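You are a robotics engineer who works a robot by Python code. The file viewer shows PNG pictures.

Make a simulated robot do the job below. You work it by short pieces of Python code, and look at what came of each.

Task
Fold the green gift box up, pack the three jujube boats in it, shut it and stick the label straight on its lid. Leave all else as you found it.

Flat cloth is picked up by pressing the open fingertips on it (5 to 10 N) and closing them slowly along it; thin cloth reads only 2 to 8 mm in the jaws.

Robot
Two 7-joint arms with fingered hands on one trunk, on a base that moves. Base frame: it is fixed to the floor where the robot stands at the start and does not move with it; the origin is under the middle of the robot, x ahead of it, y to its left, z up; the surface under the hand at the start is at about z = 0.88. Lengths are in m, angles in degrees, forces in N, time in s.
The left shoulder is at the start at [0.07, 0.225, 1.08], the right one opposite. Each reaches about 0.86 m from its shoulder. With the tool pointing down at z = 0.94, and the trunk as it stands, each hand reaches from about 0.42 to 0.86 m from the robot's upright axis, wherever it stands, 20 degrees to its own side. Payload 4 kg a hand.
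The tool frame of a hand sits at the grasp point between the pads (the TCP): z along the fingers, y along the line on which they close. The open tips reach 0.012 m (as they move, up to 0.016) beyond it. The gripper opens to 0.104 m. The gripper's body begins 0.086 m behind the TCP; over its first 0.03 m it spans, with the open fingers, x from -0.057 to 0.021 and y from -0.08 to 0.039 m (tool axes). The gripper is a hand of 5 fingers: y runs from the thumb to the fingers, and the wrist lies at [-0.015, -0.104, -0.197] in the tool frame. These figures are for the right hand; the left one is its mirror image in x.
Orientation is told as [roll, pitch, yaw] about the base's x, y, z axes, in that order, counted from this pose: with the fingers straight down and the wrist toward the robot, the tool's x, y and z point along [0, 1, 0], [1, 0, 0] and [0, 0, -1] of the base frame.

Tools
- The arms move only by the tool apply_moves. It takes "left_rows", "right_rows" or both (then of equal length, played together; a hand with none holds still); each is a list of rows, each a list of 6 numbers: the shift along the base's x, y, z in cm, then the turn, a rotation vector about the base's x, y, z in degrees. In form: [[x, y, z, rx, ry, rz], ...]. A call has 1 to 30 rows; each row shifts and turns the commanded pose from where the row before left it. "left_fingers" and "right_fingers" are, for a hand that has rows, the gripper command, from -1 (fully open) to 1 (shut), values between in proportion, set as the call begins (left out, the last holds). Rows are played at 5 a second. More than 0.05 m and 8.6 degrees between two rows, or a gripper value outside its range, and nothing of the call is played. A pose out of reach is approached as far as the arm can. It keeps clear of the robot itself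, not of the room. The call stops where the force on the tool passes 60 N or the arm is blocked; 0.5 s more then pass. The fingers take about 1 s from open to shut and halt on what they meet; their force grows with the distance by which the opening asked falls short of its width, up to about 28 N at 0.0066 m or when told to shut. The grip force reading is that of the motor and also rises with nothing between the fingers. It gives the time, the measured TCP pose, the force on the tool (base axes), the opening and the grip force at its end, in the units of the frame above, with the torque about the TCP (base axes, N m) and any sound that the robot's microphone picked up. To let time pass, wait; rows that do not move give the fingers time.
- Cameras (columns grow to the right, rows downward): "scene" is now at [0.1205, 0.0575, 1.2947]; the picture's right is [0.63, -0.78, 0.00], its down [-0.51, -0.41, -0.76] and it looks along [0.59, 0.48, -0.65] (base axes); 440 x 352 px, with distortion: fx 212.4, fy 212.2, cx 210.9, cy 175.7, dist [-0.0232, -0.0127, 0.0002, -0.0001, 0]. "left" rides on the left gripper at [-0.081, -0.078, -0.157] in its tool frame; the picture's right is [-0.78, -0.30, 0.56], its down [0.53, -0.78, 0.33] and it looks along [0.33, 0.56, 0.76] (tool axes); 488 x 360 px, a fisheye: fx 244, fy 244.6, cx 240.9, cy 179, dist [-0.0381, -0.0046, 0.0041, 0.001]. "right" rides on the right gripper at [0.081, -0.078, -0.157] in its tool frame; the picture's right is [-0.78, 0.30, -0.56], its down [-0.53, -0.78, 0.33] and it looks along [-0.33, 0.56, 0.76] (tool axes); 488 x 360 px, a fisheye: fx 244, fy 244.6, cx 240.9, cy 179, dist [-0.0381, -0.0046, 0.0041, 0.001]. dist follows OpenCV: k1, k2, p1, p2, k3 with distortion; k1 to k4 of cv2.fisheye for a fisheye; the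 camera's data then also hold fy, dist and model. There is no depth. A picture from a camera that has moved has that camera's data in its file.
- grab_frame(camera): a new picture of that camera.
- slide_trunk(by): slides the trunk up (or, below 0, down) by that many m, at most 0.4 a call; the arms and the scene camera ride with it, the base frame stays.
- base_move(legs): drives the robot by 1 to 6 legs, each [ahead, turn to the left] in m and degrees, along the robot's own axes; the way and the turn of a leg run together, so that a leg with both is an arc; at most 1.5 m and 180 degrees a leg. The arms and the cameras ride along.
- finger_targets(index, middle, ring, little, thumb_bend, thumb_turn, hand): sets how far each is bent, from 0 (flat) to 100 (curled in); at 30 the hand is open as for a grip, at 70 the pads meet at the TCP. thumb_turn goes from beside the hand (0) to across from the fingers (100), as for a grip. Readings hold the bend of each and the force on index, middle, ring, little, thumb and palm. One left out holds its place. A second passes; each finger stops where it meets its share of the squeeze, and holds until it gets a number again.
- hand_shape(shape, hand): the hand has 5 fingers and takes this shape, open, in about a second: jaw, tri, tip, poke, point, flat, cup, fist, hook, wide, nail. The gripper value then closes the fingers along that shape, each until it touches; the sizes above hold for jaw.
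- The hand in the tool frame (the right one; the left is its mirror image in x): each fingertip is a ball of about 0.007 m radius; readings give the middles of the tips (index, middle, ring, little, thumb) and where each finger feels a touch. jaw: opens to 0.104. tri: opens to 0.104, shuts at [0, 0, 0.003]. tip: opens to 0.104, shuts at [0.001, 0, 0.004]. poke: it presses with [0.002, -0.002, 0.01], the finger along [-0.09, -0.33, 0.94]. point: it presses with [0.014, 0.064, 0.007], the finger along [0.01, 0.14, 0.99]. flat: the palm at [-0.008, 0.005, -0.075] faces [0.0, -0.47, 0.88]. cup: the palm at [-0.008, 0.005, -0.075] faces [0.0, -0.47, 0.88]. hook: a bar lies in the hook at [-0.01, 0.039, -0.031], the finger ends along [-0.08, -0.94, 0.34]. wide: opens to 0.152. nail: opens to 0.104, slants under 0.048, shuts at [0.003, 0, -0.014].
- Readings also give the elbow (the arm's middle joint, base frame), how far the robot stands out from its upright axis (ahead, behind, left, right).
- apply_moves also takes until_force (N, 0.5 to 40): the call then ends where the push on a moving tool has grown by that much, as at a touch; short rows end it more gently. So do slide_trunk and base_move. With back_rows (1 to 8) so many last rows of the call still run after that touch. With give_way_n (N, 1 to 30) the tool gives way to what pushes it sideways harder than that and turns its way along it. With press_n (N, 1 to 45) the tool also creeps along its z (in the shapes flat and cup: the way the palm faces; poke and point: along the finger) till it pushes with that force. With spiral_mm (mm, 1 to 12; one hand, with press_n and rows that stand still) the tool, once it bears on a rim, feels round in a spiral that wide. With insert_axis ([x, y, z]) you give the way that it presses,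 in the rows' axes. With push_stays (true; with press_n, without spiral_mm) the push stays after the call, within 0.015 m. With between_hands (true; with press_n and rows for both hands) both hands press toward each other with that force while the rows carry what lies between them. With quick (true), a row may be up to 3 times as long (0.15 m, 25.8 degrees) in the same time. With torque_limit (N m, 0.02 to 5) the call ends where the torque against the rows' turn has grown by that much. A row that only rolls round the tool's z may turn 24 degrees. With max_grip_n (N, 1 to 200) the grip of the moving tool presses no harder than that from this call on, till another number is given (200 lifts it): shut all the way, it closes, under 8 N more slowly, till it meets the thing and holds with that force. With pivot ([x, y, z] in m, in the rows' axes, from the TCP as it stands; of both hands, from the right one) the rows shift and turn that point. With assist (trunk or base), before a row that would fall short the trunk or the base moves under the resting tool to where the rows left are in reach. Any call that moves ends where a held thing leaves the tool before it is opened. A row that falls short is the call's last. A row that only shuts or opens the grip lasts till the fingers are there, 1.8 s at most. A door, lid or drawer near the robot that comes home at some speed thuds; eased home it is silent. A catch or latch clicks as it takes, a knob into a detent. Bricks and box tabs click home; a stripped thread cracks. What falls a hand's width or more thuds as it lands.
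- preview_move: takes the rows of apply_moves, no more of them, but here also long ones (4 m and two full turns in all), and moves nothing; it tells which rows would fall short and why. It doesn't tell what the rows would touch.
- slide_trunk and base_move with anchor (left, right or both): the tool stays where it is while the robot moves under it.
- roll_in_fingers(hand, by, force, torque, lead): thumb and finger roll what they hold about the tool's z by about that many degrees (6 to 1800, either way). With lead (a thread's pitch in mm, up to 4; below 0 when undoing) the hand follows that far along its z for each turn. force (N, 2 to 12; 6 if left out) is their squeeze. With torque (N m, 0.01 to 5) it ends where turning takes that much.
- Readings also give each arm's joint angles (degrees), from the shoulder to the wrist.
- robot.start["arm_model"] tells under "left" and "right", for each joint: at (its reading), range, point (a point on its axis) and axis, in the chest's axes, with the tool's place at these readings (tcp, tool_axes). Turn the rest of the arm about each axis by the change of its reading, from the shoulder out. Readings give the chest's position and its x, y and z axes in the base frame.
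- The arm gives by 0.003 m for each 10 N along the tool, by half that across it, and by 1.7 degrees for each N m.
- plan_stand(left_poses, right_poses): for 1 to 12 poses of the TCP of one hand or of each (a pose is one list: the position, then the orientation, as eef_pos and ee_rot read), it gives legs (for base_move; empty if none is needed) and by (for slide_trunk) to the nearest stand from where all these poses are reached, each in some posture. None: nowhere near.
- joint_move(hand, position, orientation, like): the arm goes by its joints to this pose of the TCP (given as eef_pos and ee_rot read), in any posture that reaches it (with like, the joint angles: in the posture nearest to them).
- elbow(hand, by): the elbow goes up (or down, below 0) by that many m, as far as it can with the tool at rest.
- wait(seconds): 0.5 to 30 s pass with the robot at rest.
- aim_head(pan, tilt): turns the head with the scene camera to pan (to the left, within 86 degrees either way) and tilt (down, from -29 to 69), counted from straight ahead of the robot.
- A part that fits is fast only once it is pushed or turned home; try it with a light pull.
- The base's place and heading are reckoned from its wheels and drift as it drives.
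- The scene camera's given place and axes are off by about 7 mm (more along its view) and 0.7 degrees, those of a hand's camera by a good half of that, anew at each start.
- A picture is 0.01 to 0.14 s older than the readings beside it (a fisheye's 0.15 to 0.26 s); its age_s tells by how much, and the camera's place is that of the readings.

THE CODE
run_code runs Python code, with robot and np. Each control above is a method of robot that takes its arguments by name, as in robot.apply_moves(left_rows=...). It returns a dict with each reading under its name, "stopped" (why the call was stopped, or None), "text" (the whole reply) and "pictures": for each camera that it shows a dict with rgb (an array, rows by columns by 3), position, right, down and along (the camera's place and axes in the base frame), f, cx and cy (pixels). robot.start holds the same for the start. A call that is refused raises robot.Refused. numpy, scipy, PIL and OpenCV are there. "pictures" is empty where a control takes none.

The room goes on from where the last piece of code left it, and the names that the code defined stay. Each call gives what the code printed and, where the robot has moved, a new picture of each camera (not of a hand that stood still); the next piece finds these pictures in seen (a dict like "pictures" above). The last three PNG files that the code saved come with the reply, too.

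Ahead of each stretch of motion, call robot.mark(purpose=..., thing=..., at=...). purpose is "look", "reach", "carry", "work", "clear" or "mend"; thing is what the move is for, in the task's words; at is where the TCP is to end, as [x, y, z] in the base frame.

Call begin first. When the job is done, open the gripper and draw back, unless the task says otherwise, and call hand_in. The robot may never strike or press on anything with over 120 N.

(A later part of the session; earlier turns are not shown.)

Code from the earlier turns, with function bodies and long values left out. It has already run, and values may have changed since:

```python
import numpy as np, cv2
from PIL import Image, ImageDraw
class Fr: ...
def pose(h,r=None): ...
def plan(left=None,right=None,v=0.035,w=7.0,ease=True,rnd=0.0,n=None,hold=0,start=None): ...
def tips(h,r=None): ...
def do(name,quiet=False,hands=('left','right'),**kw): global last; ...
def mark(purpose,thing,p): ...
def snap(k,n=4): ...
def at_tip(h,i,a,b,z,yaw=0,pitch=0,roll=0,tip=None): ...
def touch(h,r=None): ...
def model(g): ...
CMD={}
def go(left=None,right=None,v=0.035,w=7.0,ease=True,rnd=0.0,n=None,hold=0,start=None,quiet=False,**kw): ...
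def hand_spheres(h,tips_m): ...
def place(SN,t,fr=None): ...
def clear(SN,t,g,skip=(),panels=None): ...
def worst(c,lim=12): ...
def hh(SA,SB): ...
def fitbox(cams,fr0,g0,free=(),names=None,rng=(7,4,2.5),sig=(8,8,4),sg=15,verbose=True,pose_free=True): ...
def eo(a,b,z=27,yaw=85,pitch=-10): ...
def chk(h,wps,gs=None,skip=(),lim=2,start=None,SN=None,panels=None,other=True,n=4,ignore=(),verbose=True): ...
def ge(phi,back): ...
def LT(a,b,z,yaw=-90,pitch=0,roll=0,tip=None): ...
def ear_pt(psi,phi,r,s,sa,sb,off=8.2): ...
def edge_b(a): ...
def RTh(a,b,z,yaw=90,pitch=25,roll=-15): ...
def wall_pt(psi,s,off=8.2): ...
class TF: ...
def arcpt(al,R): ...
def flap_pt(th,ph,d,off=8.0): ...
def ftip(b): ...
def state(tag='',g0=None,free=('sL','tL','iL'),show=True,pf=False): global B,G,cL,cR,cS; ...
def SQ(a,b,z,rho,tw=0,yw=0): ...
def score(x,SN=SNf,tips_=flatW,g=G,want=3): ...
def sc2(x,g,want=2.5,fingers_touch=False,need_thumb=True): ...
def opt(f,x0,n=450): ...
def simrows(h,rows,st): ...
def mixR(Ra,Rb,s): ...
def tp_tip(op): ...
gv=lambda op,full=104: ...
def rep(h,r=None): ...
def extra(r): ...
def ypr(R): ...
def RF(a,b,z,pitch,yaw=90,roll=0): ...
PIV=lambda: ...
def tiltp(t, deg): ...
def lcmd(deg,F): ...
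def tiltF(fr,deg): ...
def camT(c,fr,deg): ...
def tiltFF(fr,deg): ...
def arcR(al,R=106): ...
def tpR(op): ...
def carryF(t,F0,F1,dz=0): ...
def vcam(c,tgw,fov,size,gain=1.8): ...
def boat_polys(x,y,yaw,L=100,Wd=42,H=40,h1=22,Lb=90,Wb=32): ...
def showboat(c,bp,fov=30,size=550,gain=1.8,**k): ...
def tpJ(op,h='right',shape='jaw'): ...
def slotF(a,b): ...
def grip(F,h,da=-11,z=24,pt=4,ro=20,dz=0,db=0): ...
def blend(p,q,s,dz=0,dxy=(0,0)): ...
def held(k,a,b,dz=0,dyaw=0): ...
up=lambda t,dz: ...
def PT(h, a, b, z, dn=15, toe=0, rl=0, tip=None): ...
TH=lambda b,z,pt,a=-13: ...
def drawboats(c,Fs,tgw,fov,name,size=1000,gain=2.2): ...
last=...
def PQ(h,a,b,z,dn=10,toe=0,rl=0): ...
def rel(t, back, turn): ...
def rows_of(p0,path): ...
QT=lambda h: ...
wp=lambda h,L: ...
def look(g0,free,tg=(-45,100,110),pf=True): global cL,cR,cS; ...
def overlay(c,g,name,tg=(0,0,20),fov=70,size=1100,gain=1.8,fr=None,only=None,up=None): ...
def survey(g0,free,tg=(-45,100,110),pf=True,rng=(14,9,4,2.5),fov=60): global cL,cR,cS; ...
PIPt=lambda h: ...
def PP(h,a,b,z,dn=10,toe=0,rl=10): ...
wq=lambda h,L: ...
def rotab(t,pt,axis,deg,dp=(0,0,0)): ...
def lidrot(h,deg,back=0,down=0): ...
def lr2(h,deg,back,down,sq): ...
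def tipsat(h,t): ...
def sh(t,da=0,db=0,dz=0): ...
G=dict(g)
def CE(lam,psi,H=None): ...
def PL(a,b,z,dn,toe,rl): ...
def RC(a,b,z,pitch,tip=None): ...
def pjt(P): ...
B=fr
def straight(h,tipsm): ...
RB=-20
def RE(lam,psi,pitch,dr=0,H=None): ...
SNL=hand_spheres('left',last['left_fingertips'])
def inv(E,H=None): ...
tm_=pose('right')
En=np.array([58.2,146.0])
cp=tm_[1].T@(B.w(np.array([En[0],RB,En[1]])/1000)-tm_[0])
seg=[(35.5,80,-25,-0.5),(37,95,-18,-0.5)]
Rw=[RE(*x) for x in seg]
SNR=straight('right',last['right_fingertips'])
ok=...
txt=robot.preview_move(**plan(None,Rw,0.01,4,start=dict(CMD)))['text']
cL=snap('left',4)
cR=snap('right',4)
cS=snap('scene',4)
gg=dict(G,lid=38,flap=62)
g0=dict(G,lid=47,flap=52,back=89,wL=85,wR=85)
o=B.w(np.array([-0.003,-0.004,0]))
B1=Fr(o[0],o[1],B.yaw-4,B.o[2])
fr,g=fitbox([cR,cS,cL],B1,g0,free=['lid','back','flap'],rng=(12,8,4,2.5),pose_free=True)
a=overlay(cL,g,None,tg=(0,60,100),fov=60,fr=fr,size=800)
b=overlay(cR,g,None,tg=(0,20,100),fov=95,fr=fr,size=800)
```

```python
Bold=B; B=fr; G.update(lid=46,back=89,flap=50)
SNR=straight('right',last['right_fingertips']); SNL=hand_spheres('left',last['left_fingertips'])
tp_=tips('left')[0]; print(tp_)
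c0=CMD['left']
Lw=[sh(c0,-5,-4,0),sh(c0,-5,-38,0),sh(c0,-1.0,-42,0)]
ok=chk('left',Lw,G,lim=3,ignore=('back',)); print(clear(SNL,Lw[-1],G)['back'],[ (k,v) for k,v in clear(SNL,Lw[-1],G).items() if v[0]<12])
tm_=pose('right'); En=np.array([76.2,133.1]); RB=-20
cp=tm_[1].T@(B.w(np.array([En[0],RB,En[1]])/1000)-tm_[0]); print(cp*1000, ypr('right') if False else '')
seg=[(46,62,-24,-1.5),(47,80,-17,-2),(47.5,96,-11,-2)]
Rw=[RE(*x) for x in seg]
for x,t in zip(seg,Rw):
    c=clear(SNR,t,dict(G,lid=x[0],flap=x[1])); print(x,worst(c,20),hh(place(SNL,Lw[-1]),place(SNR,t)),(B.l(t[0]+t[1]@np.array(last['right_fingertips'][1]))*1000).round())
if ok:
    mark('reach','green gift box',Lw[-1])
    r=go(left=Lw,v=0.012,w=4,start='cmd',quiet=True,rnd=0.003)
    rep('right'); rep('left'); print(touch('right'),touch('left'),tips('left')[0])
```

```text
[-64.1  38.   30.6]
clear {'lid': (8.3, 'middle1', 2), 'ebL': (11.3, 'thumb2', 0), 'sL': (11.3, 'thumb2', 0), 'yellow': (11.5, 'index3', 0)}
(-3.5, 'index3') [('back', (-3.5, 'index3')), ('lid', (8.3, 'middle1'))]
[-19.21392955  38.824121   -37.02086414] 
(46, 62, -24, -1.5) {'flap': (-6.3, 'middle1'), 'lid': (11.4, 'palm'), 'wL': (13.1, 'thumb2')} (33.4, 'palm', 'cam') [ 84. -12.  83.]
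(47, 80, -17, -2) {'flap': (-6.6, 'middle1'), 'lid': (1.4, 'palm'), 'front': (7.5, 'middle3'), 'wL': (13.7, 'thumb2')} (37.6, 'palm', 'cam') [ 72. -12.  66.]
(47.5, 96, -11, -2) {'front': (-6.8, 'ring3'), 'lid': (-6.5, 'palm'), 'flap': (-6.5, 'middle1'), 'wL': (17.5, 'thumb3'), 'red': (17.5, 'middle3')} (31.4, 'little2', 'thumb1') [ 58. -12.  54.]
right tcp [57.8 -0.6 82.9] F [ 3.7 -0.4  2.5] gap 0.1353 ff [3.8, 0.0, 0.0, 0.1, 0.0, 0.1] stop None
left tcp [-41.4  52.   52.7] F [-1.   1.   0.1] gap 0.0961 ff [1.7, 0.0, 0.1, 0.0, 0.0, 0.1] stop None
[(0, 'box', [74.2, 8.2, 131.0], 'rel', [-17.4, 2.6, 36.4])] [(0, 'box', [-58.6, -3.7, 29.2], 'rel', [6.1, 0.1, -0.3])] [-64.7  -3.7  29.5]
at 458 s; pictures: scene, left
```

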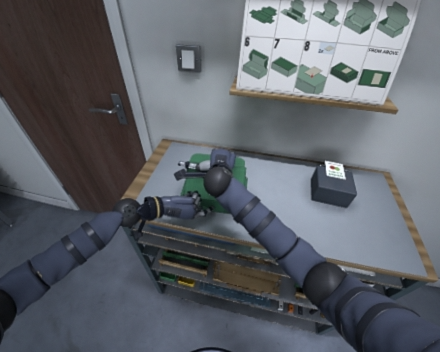

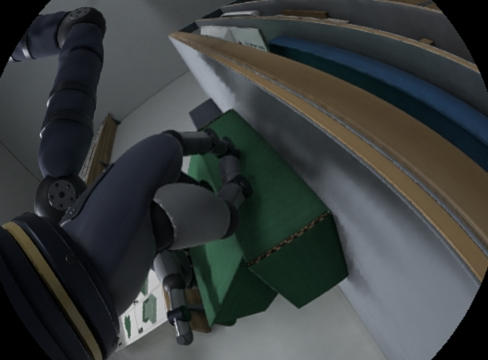

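```python
print(np.array(last['right_fingertips'])*1000,last['right_bend'])
SNR=straight('right',last['right_fingertips'])
tm_=pose('right'); En=np.array([74.2,131.0]); RB=8.2; print(inv(En))
cp=tm_[1].T@(B.w(np.array([En[0],RB,En[1]])/1000)-tm_[0]); print(cp*1000)
seg=[(45,66,-21,-1),(44.5,77,-15,-1),(44,86,-10,-1)]
Rw=[RE(*x) for x in seg]; ok=True
for x,t in zip(seg,Rw):
    c=clear(SNR,t,dict(G,lid=x[0]+1,flap=x[1])); d=hh(place(SNL,pose('left')),place(SNR,t)); print(x,worst(c,20),d,(B.l(t[0]+t[1]@np.array(last['right_fingertips'][1]))*1000).round())
    ok&=all(v[0]>2 for k,v in c.items() if k not in('lid','flap')) and c['lid'][0]>-3 and d[0]>8
txt=robot.preview_move(**plan(None,Rw,0.01,4,start=dict(CMD)))['text']; print(txt.split('\n')[0],ok)
if ok and 'short' not in txt:
    mark('work','tuck flap of the green gift box',Rw[-1])
    r=go(right=Rw,v=0.008,w=3.5,start='cmd',quiet=True,until_force=6)
    rep('right'); rep('left'); print(tips('right')[:3]); print(touch('right'),touch('left'))
    cL=snap('left',4); cR=snap('right',4); cS=snap('scene',4)
    gg=dict(G,lid=45,flap=86)
    a=overlay(cL,gg,None,tg=(0,60,90),fov=70,size=800); b=overlay(cR,gg,None,tg=(0,20,100),fov=95,size=800)
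    Image.fromarray(np.hstack([a,b])).save('zLR.png')
```

```text
[[  5.   35.6   5.1]
 [-10.9  33.2   2.8]
 [-27.2  33.9  -0.2]
 [-46.8  55.8 -18.6]
 [108.  -22.7 -85.5]] [47.0, 51.0, 50.0, 30.0, 35.0, 4.0]
(np.float64(44.9), np.float64(55.2))
[  8.67605559  36.71464472 -35.17347581]
(45, 66, -21, -1) {'flap': (-4.2, 'middle2'), 'lid': (15.6, 'palm'), 'wL': (17.2, 'thumb2')} (44.2, 'palm', 'cam') [ 81. -11.  84.]
(44.5, 77, -15, -1) {'flap': (-4.3, 'middle2'), 'lid': (11.8, 'palm'), 'front': (14.5, 'middle3'), 'wL': (19.0, 'thumb2')} (49.5, 'little2', 'thumb1') [ 72. -11.  76.]
(44, 86, -10, -1) {'flap': (-4.5, 'middle2'), 'front': (5.0, 'middle3'), 'lid': (8.9, 'palm')} (49.1, 'little2', 'thumb1') [ 64. -11.  70.]
every row is in reach True
right tcp [29.6 -2.  64.3] F [ 3.5 -0.4  1.4] gap 0.1354 ff [3.7, 0.0, 0.0, 0.0, 0.1, 0.0] stop None
left tcp [-41.3  52.   52.7] F [-2.8  0.9 -0.5] gap 0.0 ff [2.8, 0.0, 0.1, 0.0, 0.1, 0.0] stop None
[[ 66.1   2.2  65.5]
 [ 62.8 -12.8  67.4]
 [ 63.  -29.   70.5]]
[(0, 'box', [58.1, 6.0, 104.5], 'rel', [-8.0, 3.9, 39.0])] [(0, 'box', [-59.5, -3.7, 29.9], 'rel', [5.4, -0.1, 0.4])]
at 460 s; pictures: scene, right, left, zLR.png
```

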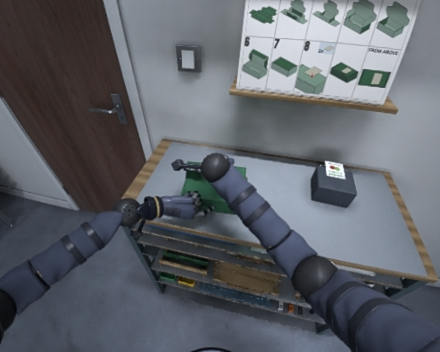

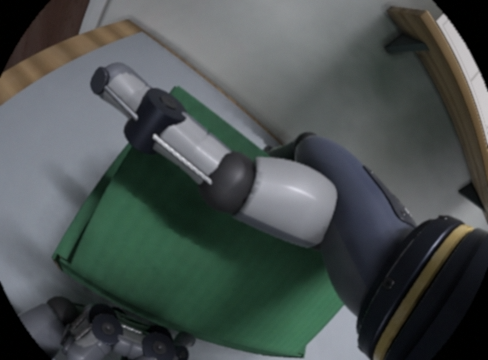

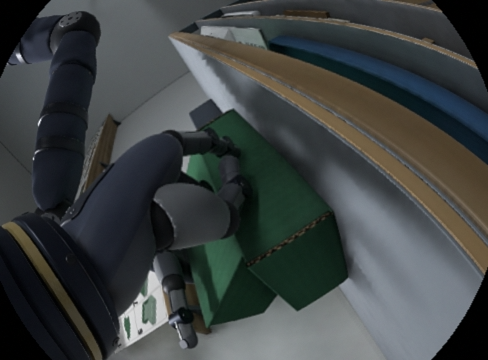

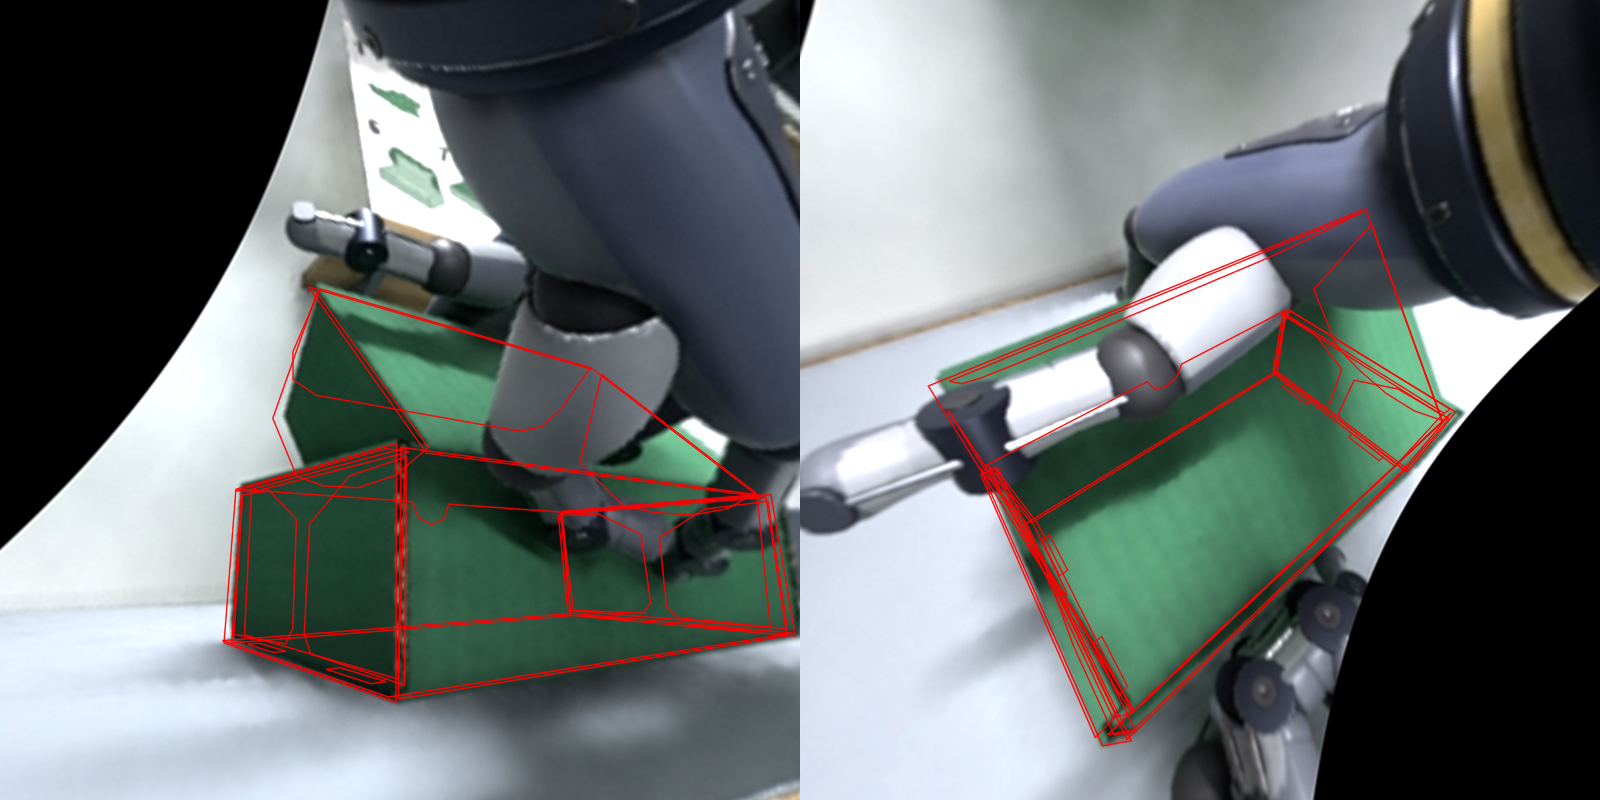

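```python
tm_=pose('right'); RB=6.0
cp=tm_[1].T@(B.w(np.array([58.1,RB,104.5])/1000)-tm_[0])
tmid=np.array([-10.9,33.2,2.8])/1000
def RT_(a,z,pitch,b=-4): return at_tip('right',1,a,b,z,0,pitch,0,tip=tmid)
Rw=[RC(64,RB,120,-12),RC(68,RB,142,-14),RT_(72,150,-17,-8),RT_(66,172,-20,-5),RT_(44,174,-20)]
gs=[dict(G,lid=l,flap=p) for l,p in [(42,78),(38,61),(33,61),(33,61),(33,61)]]
for t,g_ in zip(Rw,gs): print(worst(clear(SNR,t,g_),15))
txt=robot.preview_move(**plan(None,Rw,0.02,4,start=dict(CMD),rnd=0.008))['text']; print(txt.split('\n')[0])
if 'short' not in txt:
    mark('reach','tuck flap of the green gift box',Rw[-1])
    r=go(right=Rw,v=0.018,w=4,start='cmd',quiet=True,rnd=0.008)
    rep('right'); rep('left'); print(tips('right')[:3],np.array(last['right_fingertips'])*1000); print(touch('right'),touch('left'))
    cL=snap('left',4); cR=snap('right',4); cS=snap('scene',4)
    fr,g=fitbox([cR,cS,cL],B,dict(G,lid=33,flap=61,back=88),free=['lid','back','flap','wL'],rng=(12,8,4,2.5),pose_free=True)
    a=overlay(cL,g,None,tg=(0,60,100),fov=70,size=800,fr=fr); b=overlay(cR,g,None,tg=(0,20,130),fov=85,size=800,fr=fr)
    Image.fromarray(np.hstack([a,b])).save('zLR.png')
```

```text
{'flap': (-1.0, 'middle2')}
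{'flap': (2.7, 'middle2')}
{'flap': (12.6, 'middle3')}
{}
{}
every row is in reach
right tcp [  8.9   5.3 162.1] F [1.4 0.5 0.8] gap 0.1429 ff [1.6, 0.0, 0.0, 0.1, 0.0, 0.1] stop None
left tcp [-40.8  51.9  52.4] F [-0.8 -0.8  0.5] gap 0.0962 ff [0.7, 0.1, 0.1, 0.0, 0.0, 0.1] stop None
[[ 39.7   8.8 167.7]
 [ 40.9  -5.9 168.8]
 [ 40.8 -21.7 174.1]] [[  3.3  30.9   5.3]
 [-11.4  32.3   4.7]
 [-27.2  33.9  -0.2]
 [-46.8  55.8 -18.6]
 [107.7 -41.5 -88.2]]
[(0, 'box', [33.1, 9.4, 181.3], 'rel', [-6.7, 0.6, 13.5])] [(0, 'box', [-57.0, -3.5, 29.6], 'rel', [5.6, -1.1, -0.3])]
edges 190 med 1.15 shift [ 1.8 -0.7 -0.7] sd [0.2 0.2 0.1 0.8 0.6 6.6 0.6] {'lid': 25.0, 'back': 87.8, 'flap': 78.8, 'wL': 77.6}
at 462 s; pictures: scene, right, left, zLR.png
```

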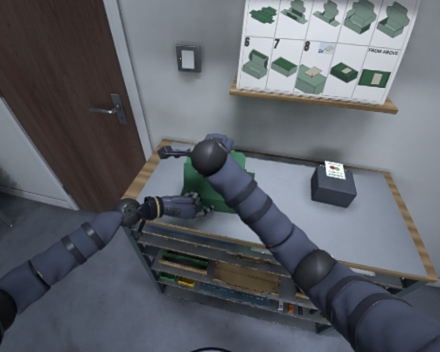

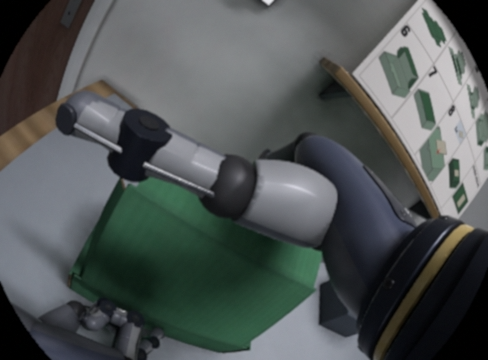

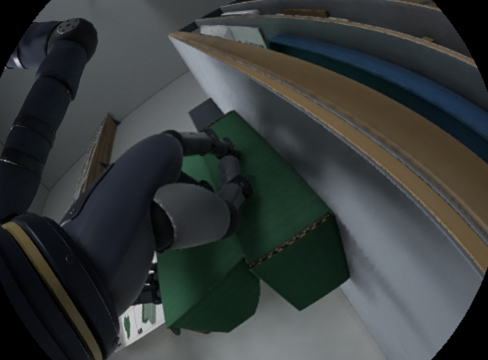

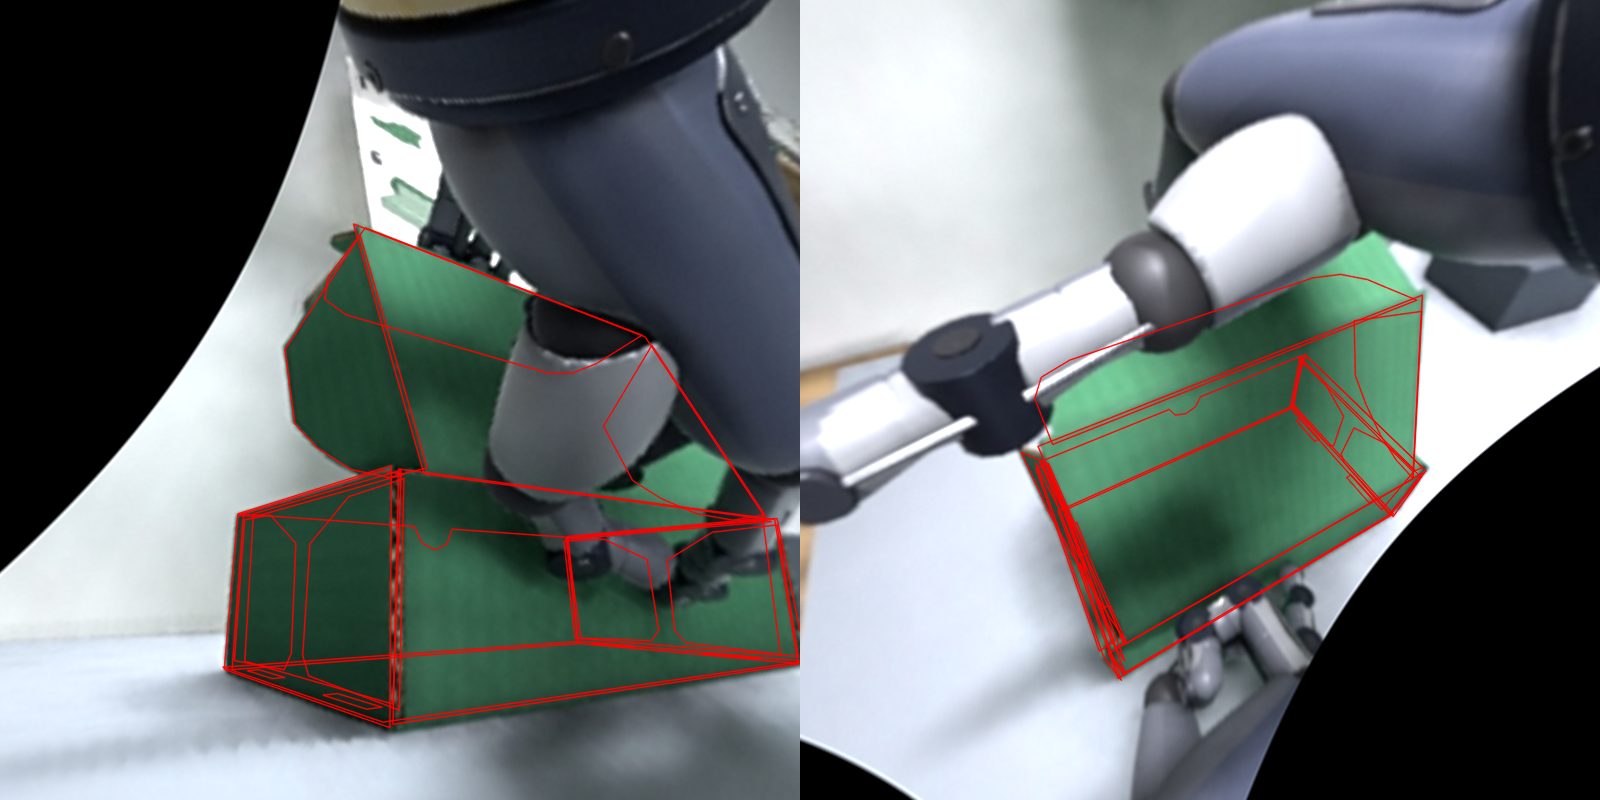

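```python
Rw=[RT_(58,178,-20),RT_(52,184,-20),RT_(43,181,-20)]
mark('reach','tuck flap of the green gift box',Rw[-1])
r=go(right=Rw,v=0.008,w=4,start='cmd',quiet=True,rnd=0.003)
rep('right'); rep('left'); print(tips('right')[:3],np.array(last['right_fingertips'])*1000); print(touch('right'),touch('left'))
cL=snap('left',4); cR=snap('right',4); cS=snap('scene',4)
fr,g=fitbox([cR,cS,cL],B,dict(G,lid=32,flap=50,back=88,wL=80),free=['lid','back','flap','wL'],rng=(9,6,4,2.5),pose_free=True)
a=overlay(cL,g,None,tg=(0,60,100),fov=70,size=800,fr=fr); b=overlay(cR,g,None,tg=(0,20,130),fov=85,size=800,fr=fr)
Image.fromarray(np.hstack([a,b])).save('zLR.png')
a=vcam(cL,B.w(np.array([-35,98,62])/1000),25,700,3)[0]; b=vcam(cR,B.w(np.array([-20,-95,80])/1000),35,700,2)[0]; c=vcam(cS,B.w(np.array([0,0,80])/1000),35,700,1.5)[0]
Image.fromarray(np.hstack([a,b,c])).save('zW.png')
```

```text
right tcp [  8.7   7.4 169.3] F [0.6 0.1 0.5] gap 0.143 ff [0.5, 0.0, 0.0, 0.0, 0.0, 0.0] stop None
left tcp [-40.8  52.   52.6] F [-0.5  0.2  0.1] gap 0.0 ff [0.3, 0.1, 0.1, 0.1, 0.0, 0.1] stop None
[[ 38.   11.3 175.6]
 [ 40.7  -3.9 176.1]
 [ 40.6 -19.6 181.3]] [[  3.8  29.7   4.1]
 [-11.4  32.3   4.7]
 [-27.2  33.9  -0.2]
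 [-46.8  55.8 -18.6]
 [108.6 -42.9 -87.6]]
[(0, 'box', [33.9, 11.8, 184.0], 'rel', [-4.1, 0.5, 8.4])] None
edges 196 med 1.12 shift [ 1.9 -1.  -0.8] sd [0.2 0.2 0.1 0.7 0.5 2.4 0.6] {'lid': 23.3, 'back': 88.1, 'flap': 49.5, 'wL': 75.1}
at 464 s; pictures: scene, right, left, zLR.png
```

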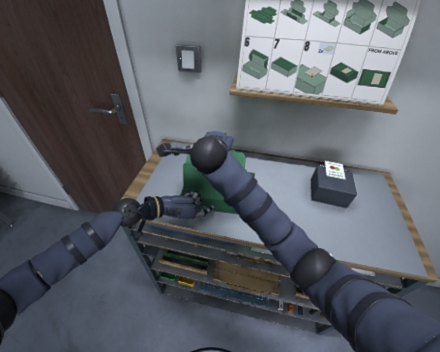

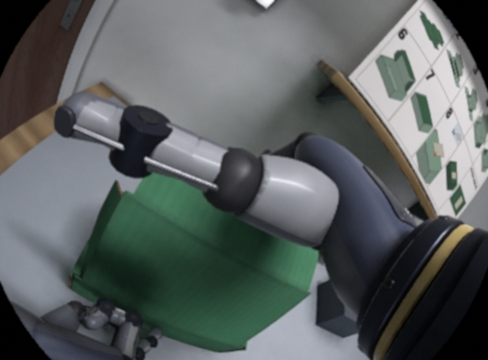

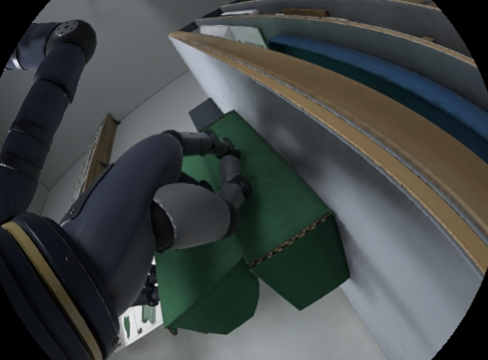

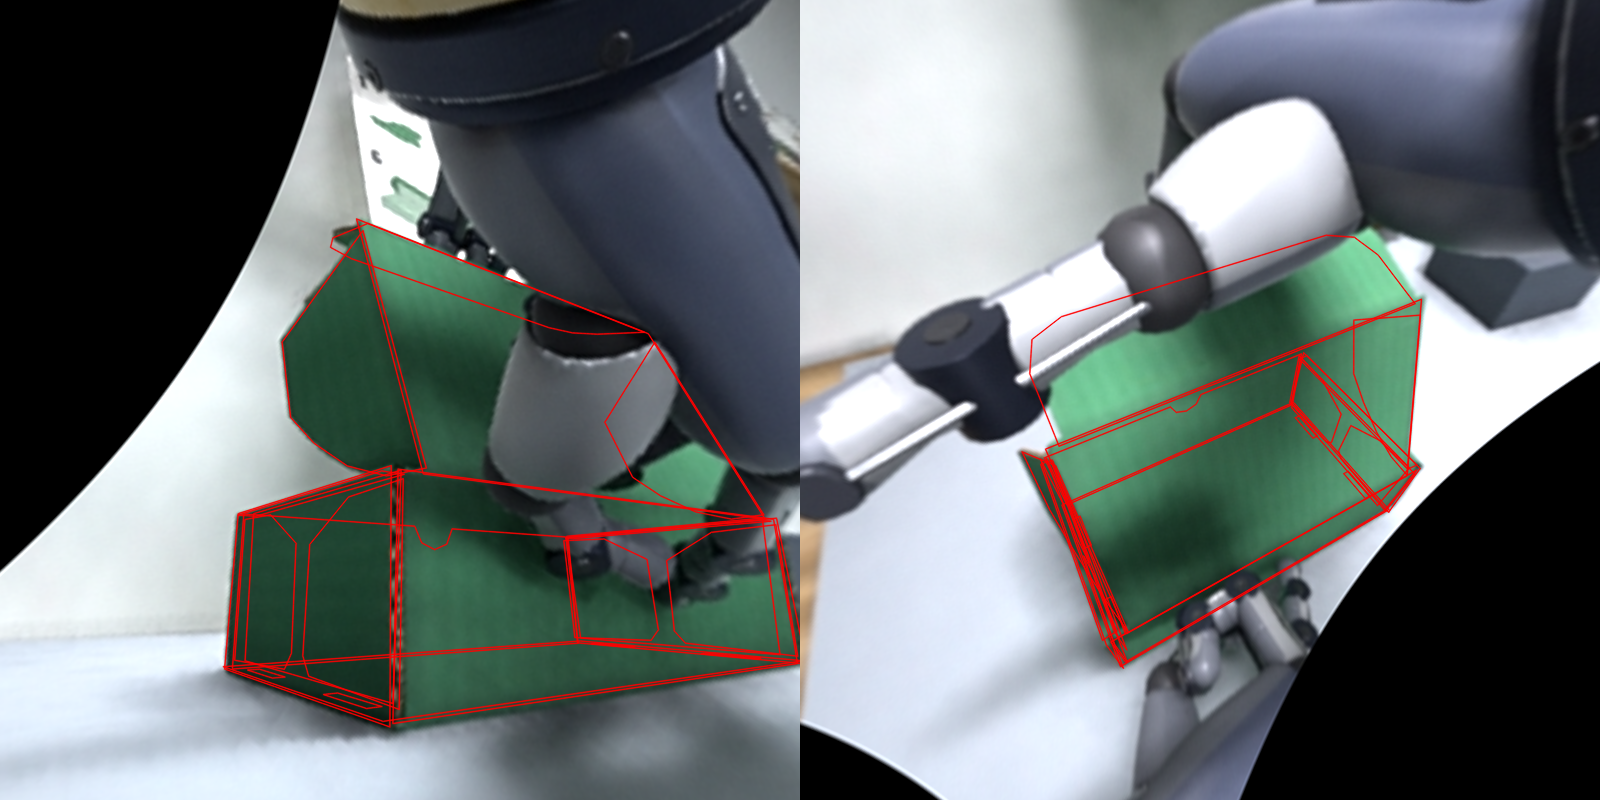

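```python
a=vcam(cL,B.w(np.array([-30,98,62])/1000),22,760,3.2)[0]; b=vcam(cR,B.w(np.array([-25,98,70])/1000),28,760,3)[0]
c=vcam(cR,B.w(np.array([-25,-95,90])/1000),35,760,2)[0]; d=vcam(cS,B.w(np.array([0,0,80])/1000),35,760,1.5)[0]
Image.fromarray(np.vstack([np.hstack([a,b]),np.hstack([c,d])])).save('zW.png')
M=model(g); print((np.array(M['wL'])*(1000 if np.abs(np.array(M['wL'])).max()<1 else 1)).round(1))
```

```text
[[-58.9  91.1  59.1]
 [-44.6  94.7  58.8]
 [-28.   98.3  64.1]
 [-10.4 101.7  74.5]
 [  4.8 104.2  86.8]
 [ 18.2 104.2 121.2]
 [-21.4  91.1 155. ]]
at 464 s; pictures: zW.png
```

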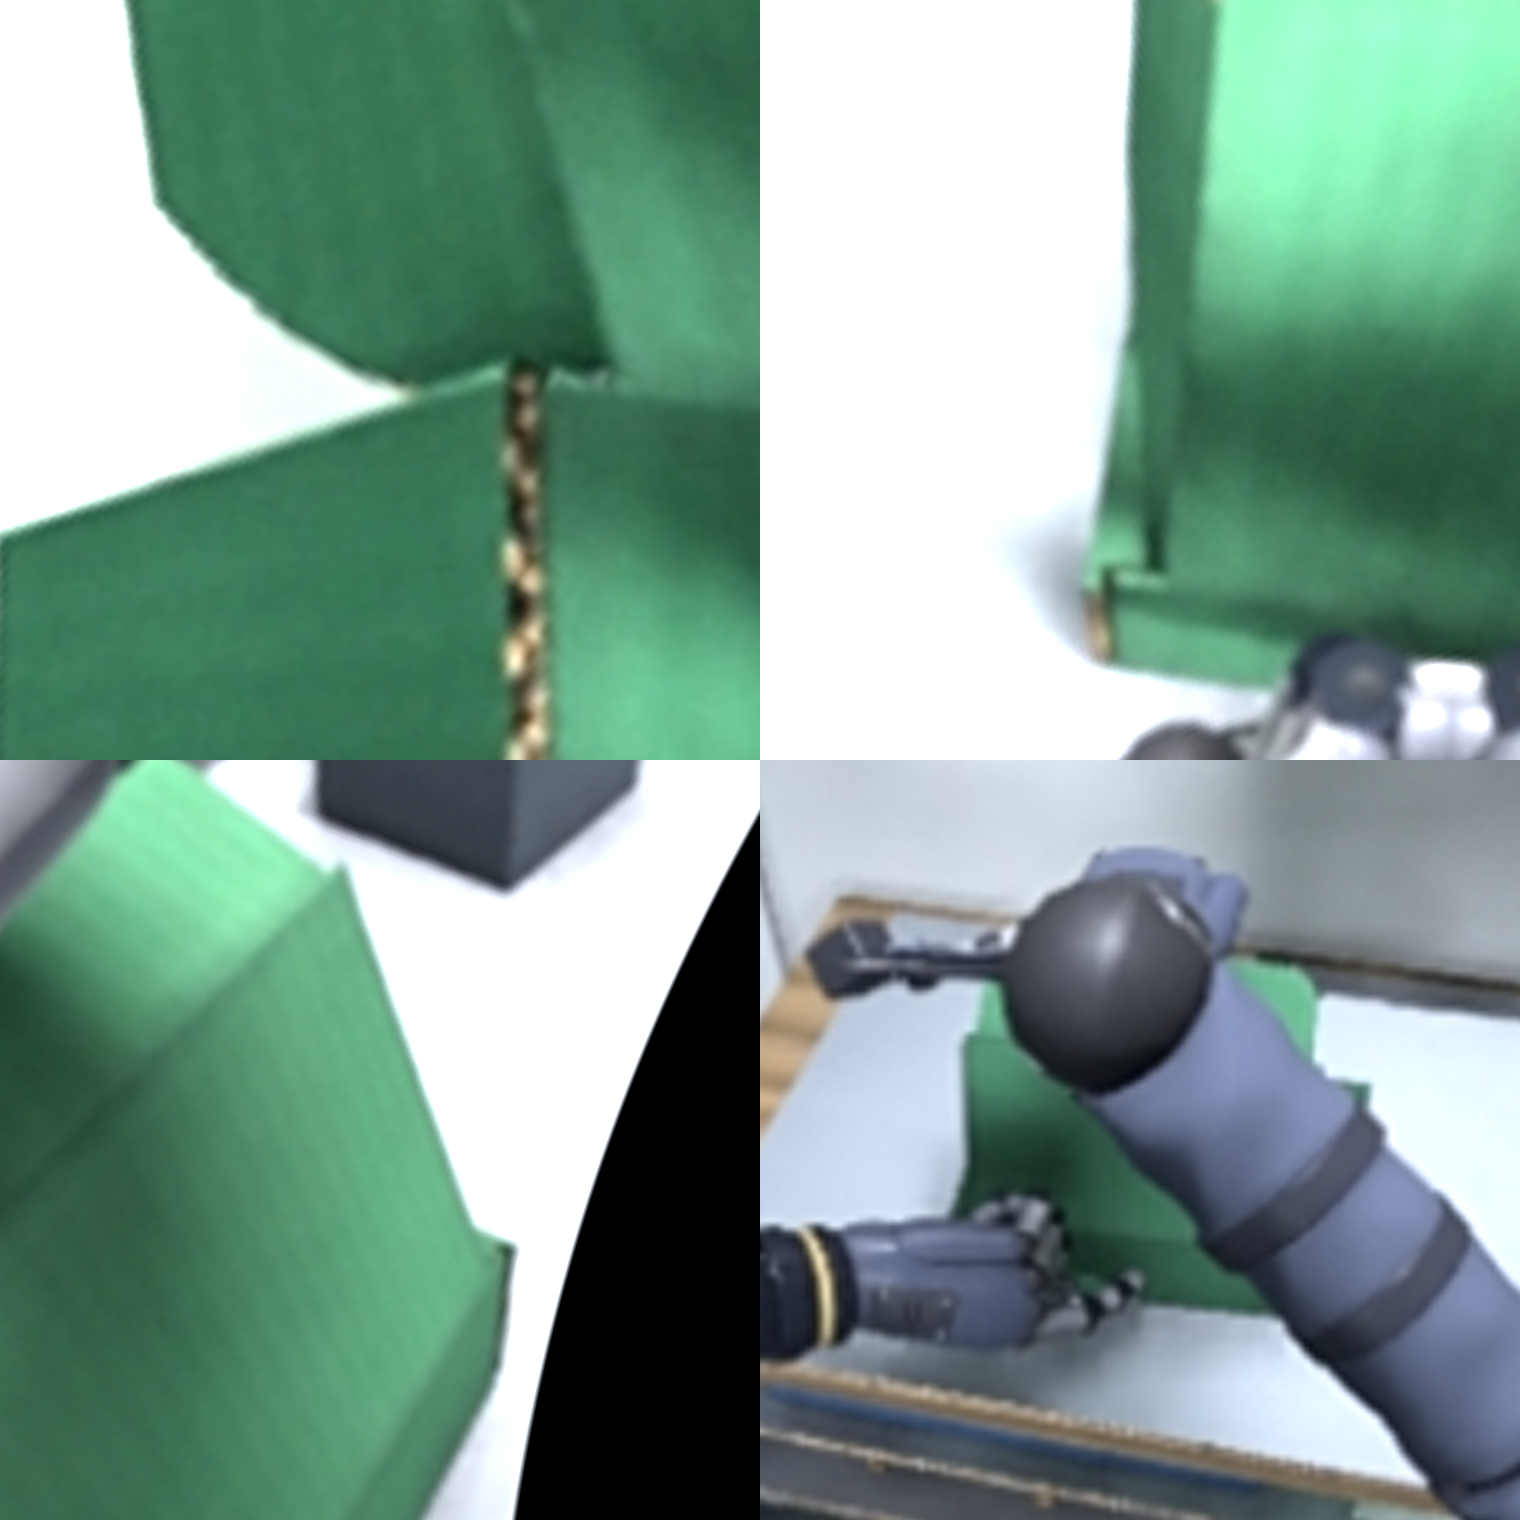

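```python
CMD['right']=pose('right'); tmid=np.array(last['right_fingertips'][1]); HH=np.array([-56.5,61.5])
print(inv((33.9,184)),CE(21.3,48.5))
S0=dict(lam=21.3,psi=48.5,pitch=-20,d=40.5)
def ball(lam,psi,pitch,dn=0,H=None,S=None):
    S=S or S0; C,E=CE(lam,psi,H); ph=np.radians(lam+psi-90); ph0=np.radians(S['lam']+S['psi']-90)
    d=S['d']-7*((ph-ph0)-np.radians(pitch-S['pitch'])); t=np.array([np.cos(ph),-np.sin(ph)]); n=np.array([np.sin(ph),np.cos(ph)])
    return C+d*t+(7.3-dn)*n,d,E
def RBl(lam,psi,pitch,dn=0,H=None):
    p=ball(lam,psi,pitch,dn,H)[0]; return RT_(p[0],p[1],pitch,-4)
p0=ball(21.3,48.5,-20)[0]; print(p0)
Rw=[RT_(46,190,-20),RT_(42,198,-20),RT_(p0[0]-2,p0[1]+8,-20),RBl(21.3,48.5,-20),RBl(28,52,-19,0.5),RBl(34,56,-18,1)]
txt=robot.preview_move(**plan(None,Rw,0.01,4,start=dict(CMD),rnd=0.003))['text']; print(txt.split('\n')[0])
mark('work','tuck flap of the green gift box',Rw[-1])
r=go(right=Rw,v=0.008,w=4,start='cmd',quiet=True,rnd=0.003,until_force=5)
rep('right'); rep('left'); print(tips('right')[:3],ball(34,56,-18,1)); print(touch('right'),touch('left'))
cL=snap('left',4); cR=snap('right',4); cS=snap('scene',4)
fr,g=fitbox([cR,cS,cL],B,dict(G,lid=35,flap=56,back=88,wL=80),free=['lid','back','flap','wL'],rng=(9,6,4,2.5),pose_free=True)
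a=overlay(cL,g,None,tg=(0,60,100),fov=70,size=800,fr=fr); b=overlay(cR,g,None,tg=(0,20,130),fov=85,size=800,fr=fr)
Image.fromarray(np.hstack([a,b])).save('zLR.png')
```

```text
(np.float64(22.3), np.float64(46.2)) (array([-15.77953706, 165.94258661]), array([ 32.45900431, 183.69091404]))
[ 19.70875351 186.77816274]
every row is in reach
right tcp [ 11.4   7.3 156.2] F [-0.4  1.1  2.3] gap 0.1422 ff [2.5, 0.0, 0.1, 0.0, 0.0, 0.1] stop None
left tcp [-41.   52.1  52.7] F [-0.5 -0.   0.2] gap 0.096 ff [0.0, 0.0, 0.0, 0.0, 0.0, 0.1] stop None
[[ 40.8  11.6 160.1]
 [ 43.6  -3.9 161.9]
 [ 43.7 -19.6 167.1]] (array([ 44.46197501, 160.73511188]), np.float64(38.276450532959224), array([ 57.58552448, 154.43511188]))
[(0, 'box', [39.8, 11.6, 155.0], 'rel', [-1.0, -0.0, -5.1])] None
edges 198 med 0.95 shift [-0.6  2.4 -0.3] sd [0.2 0.2 0.1 0.6 0.4 3.  1.2] {'lid': 34.4, 'back': 83.0, 'flap': 71.3, 'wL': 75.0}
at 468 s; pictures: scene, right, left, zLR.png
```

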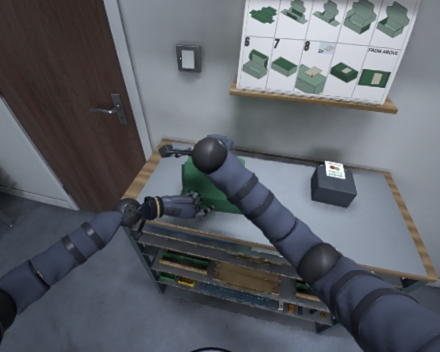

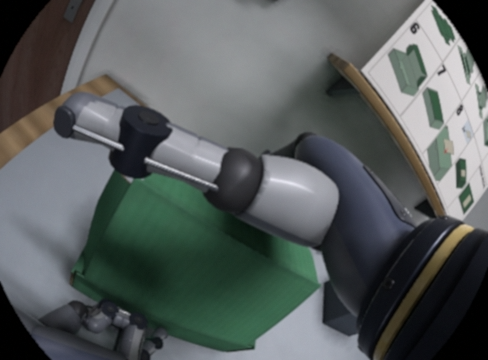

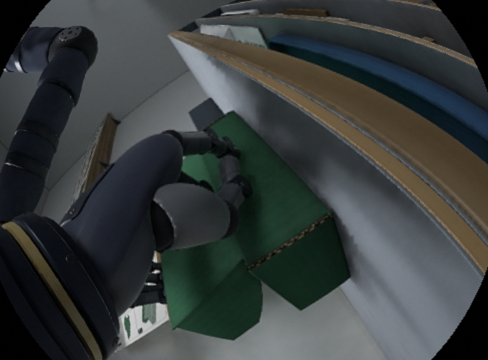

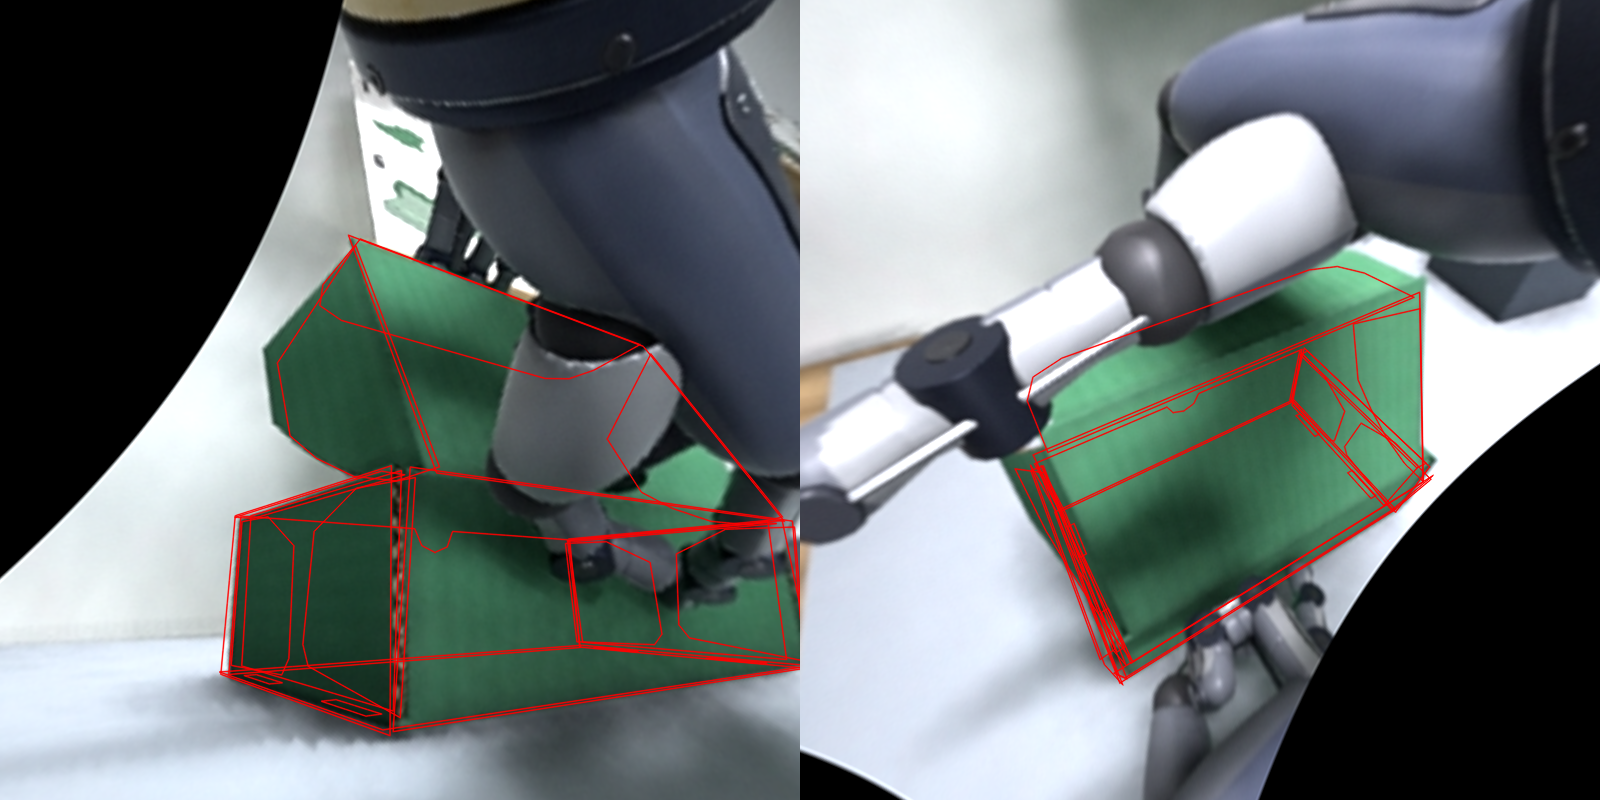

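```python
print(B.l(np.array(cS['position']))*1000,B.l(np.array(cR['position']))*1000,B.l(np.array(cL['position']))*1000)
cS=snap('scene',10)
fr,g=fitbox([cR,cS,cL],B,dict(G,lid=32,flap=62,back=88,wL=60),free=['lid','back','flap','wL'],rng=(9,6,4,2.5),pose_free=True)
a=overlay(cL,g,None,tg=(0,60,100),fov=70,size=760,fr=fr); b=overlay(cR,g,None,tg=(0,20,130),fov=85,size=760,fr=fr)
c=overlay(cS,dict(g,wR=60),None,tg=(0,-60,100),fov=24,size=760,gain=1.5,fr=fr,only=('wR','lid','flap')); d=vcam(cS,B.w(np.array([0,-60,100])/1000),24,760,1.5)[0]
Image.fromarray(np.vstack([np.hstack([a,b]),np.hstack([c,d])])).save('zW.png')
```

```text
[-472.97965981  -57.67503071  581.1146313 ] [-111.17149352   86.29044171  280.65228976] [-176.3802884   182.25806988   28.3640498 ]
edges 191 med 1.03 shift [-0.6  2.4 -0.3] sd [0.2 0.2 0.1 0.6 0.4 3.1 0.7] {'lid': 34.3, 'back': 82.9, 'flap': 71.4, 'wL': 67.8}
at 468 s; pictures: zW.png
```

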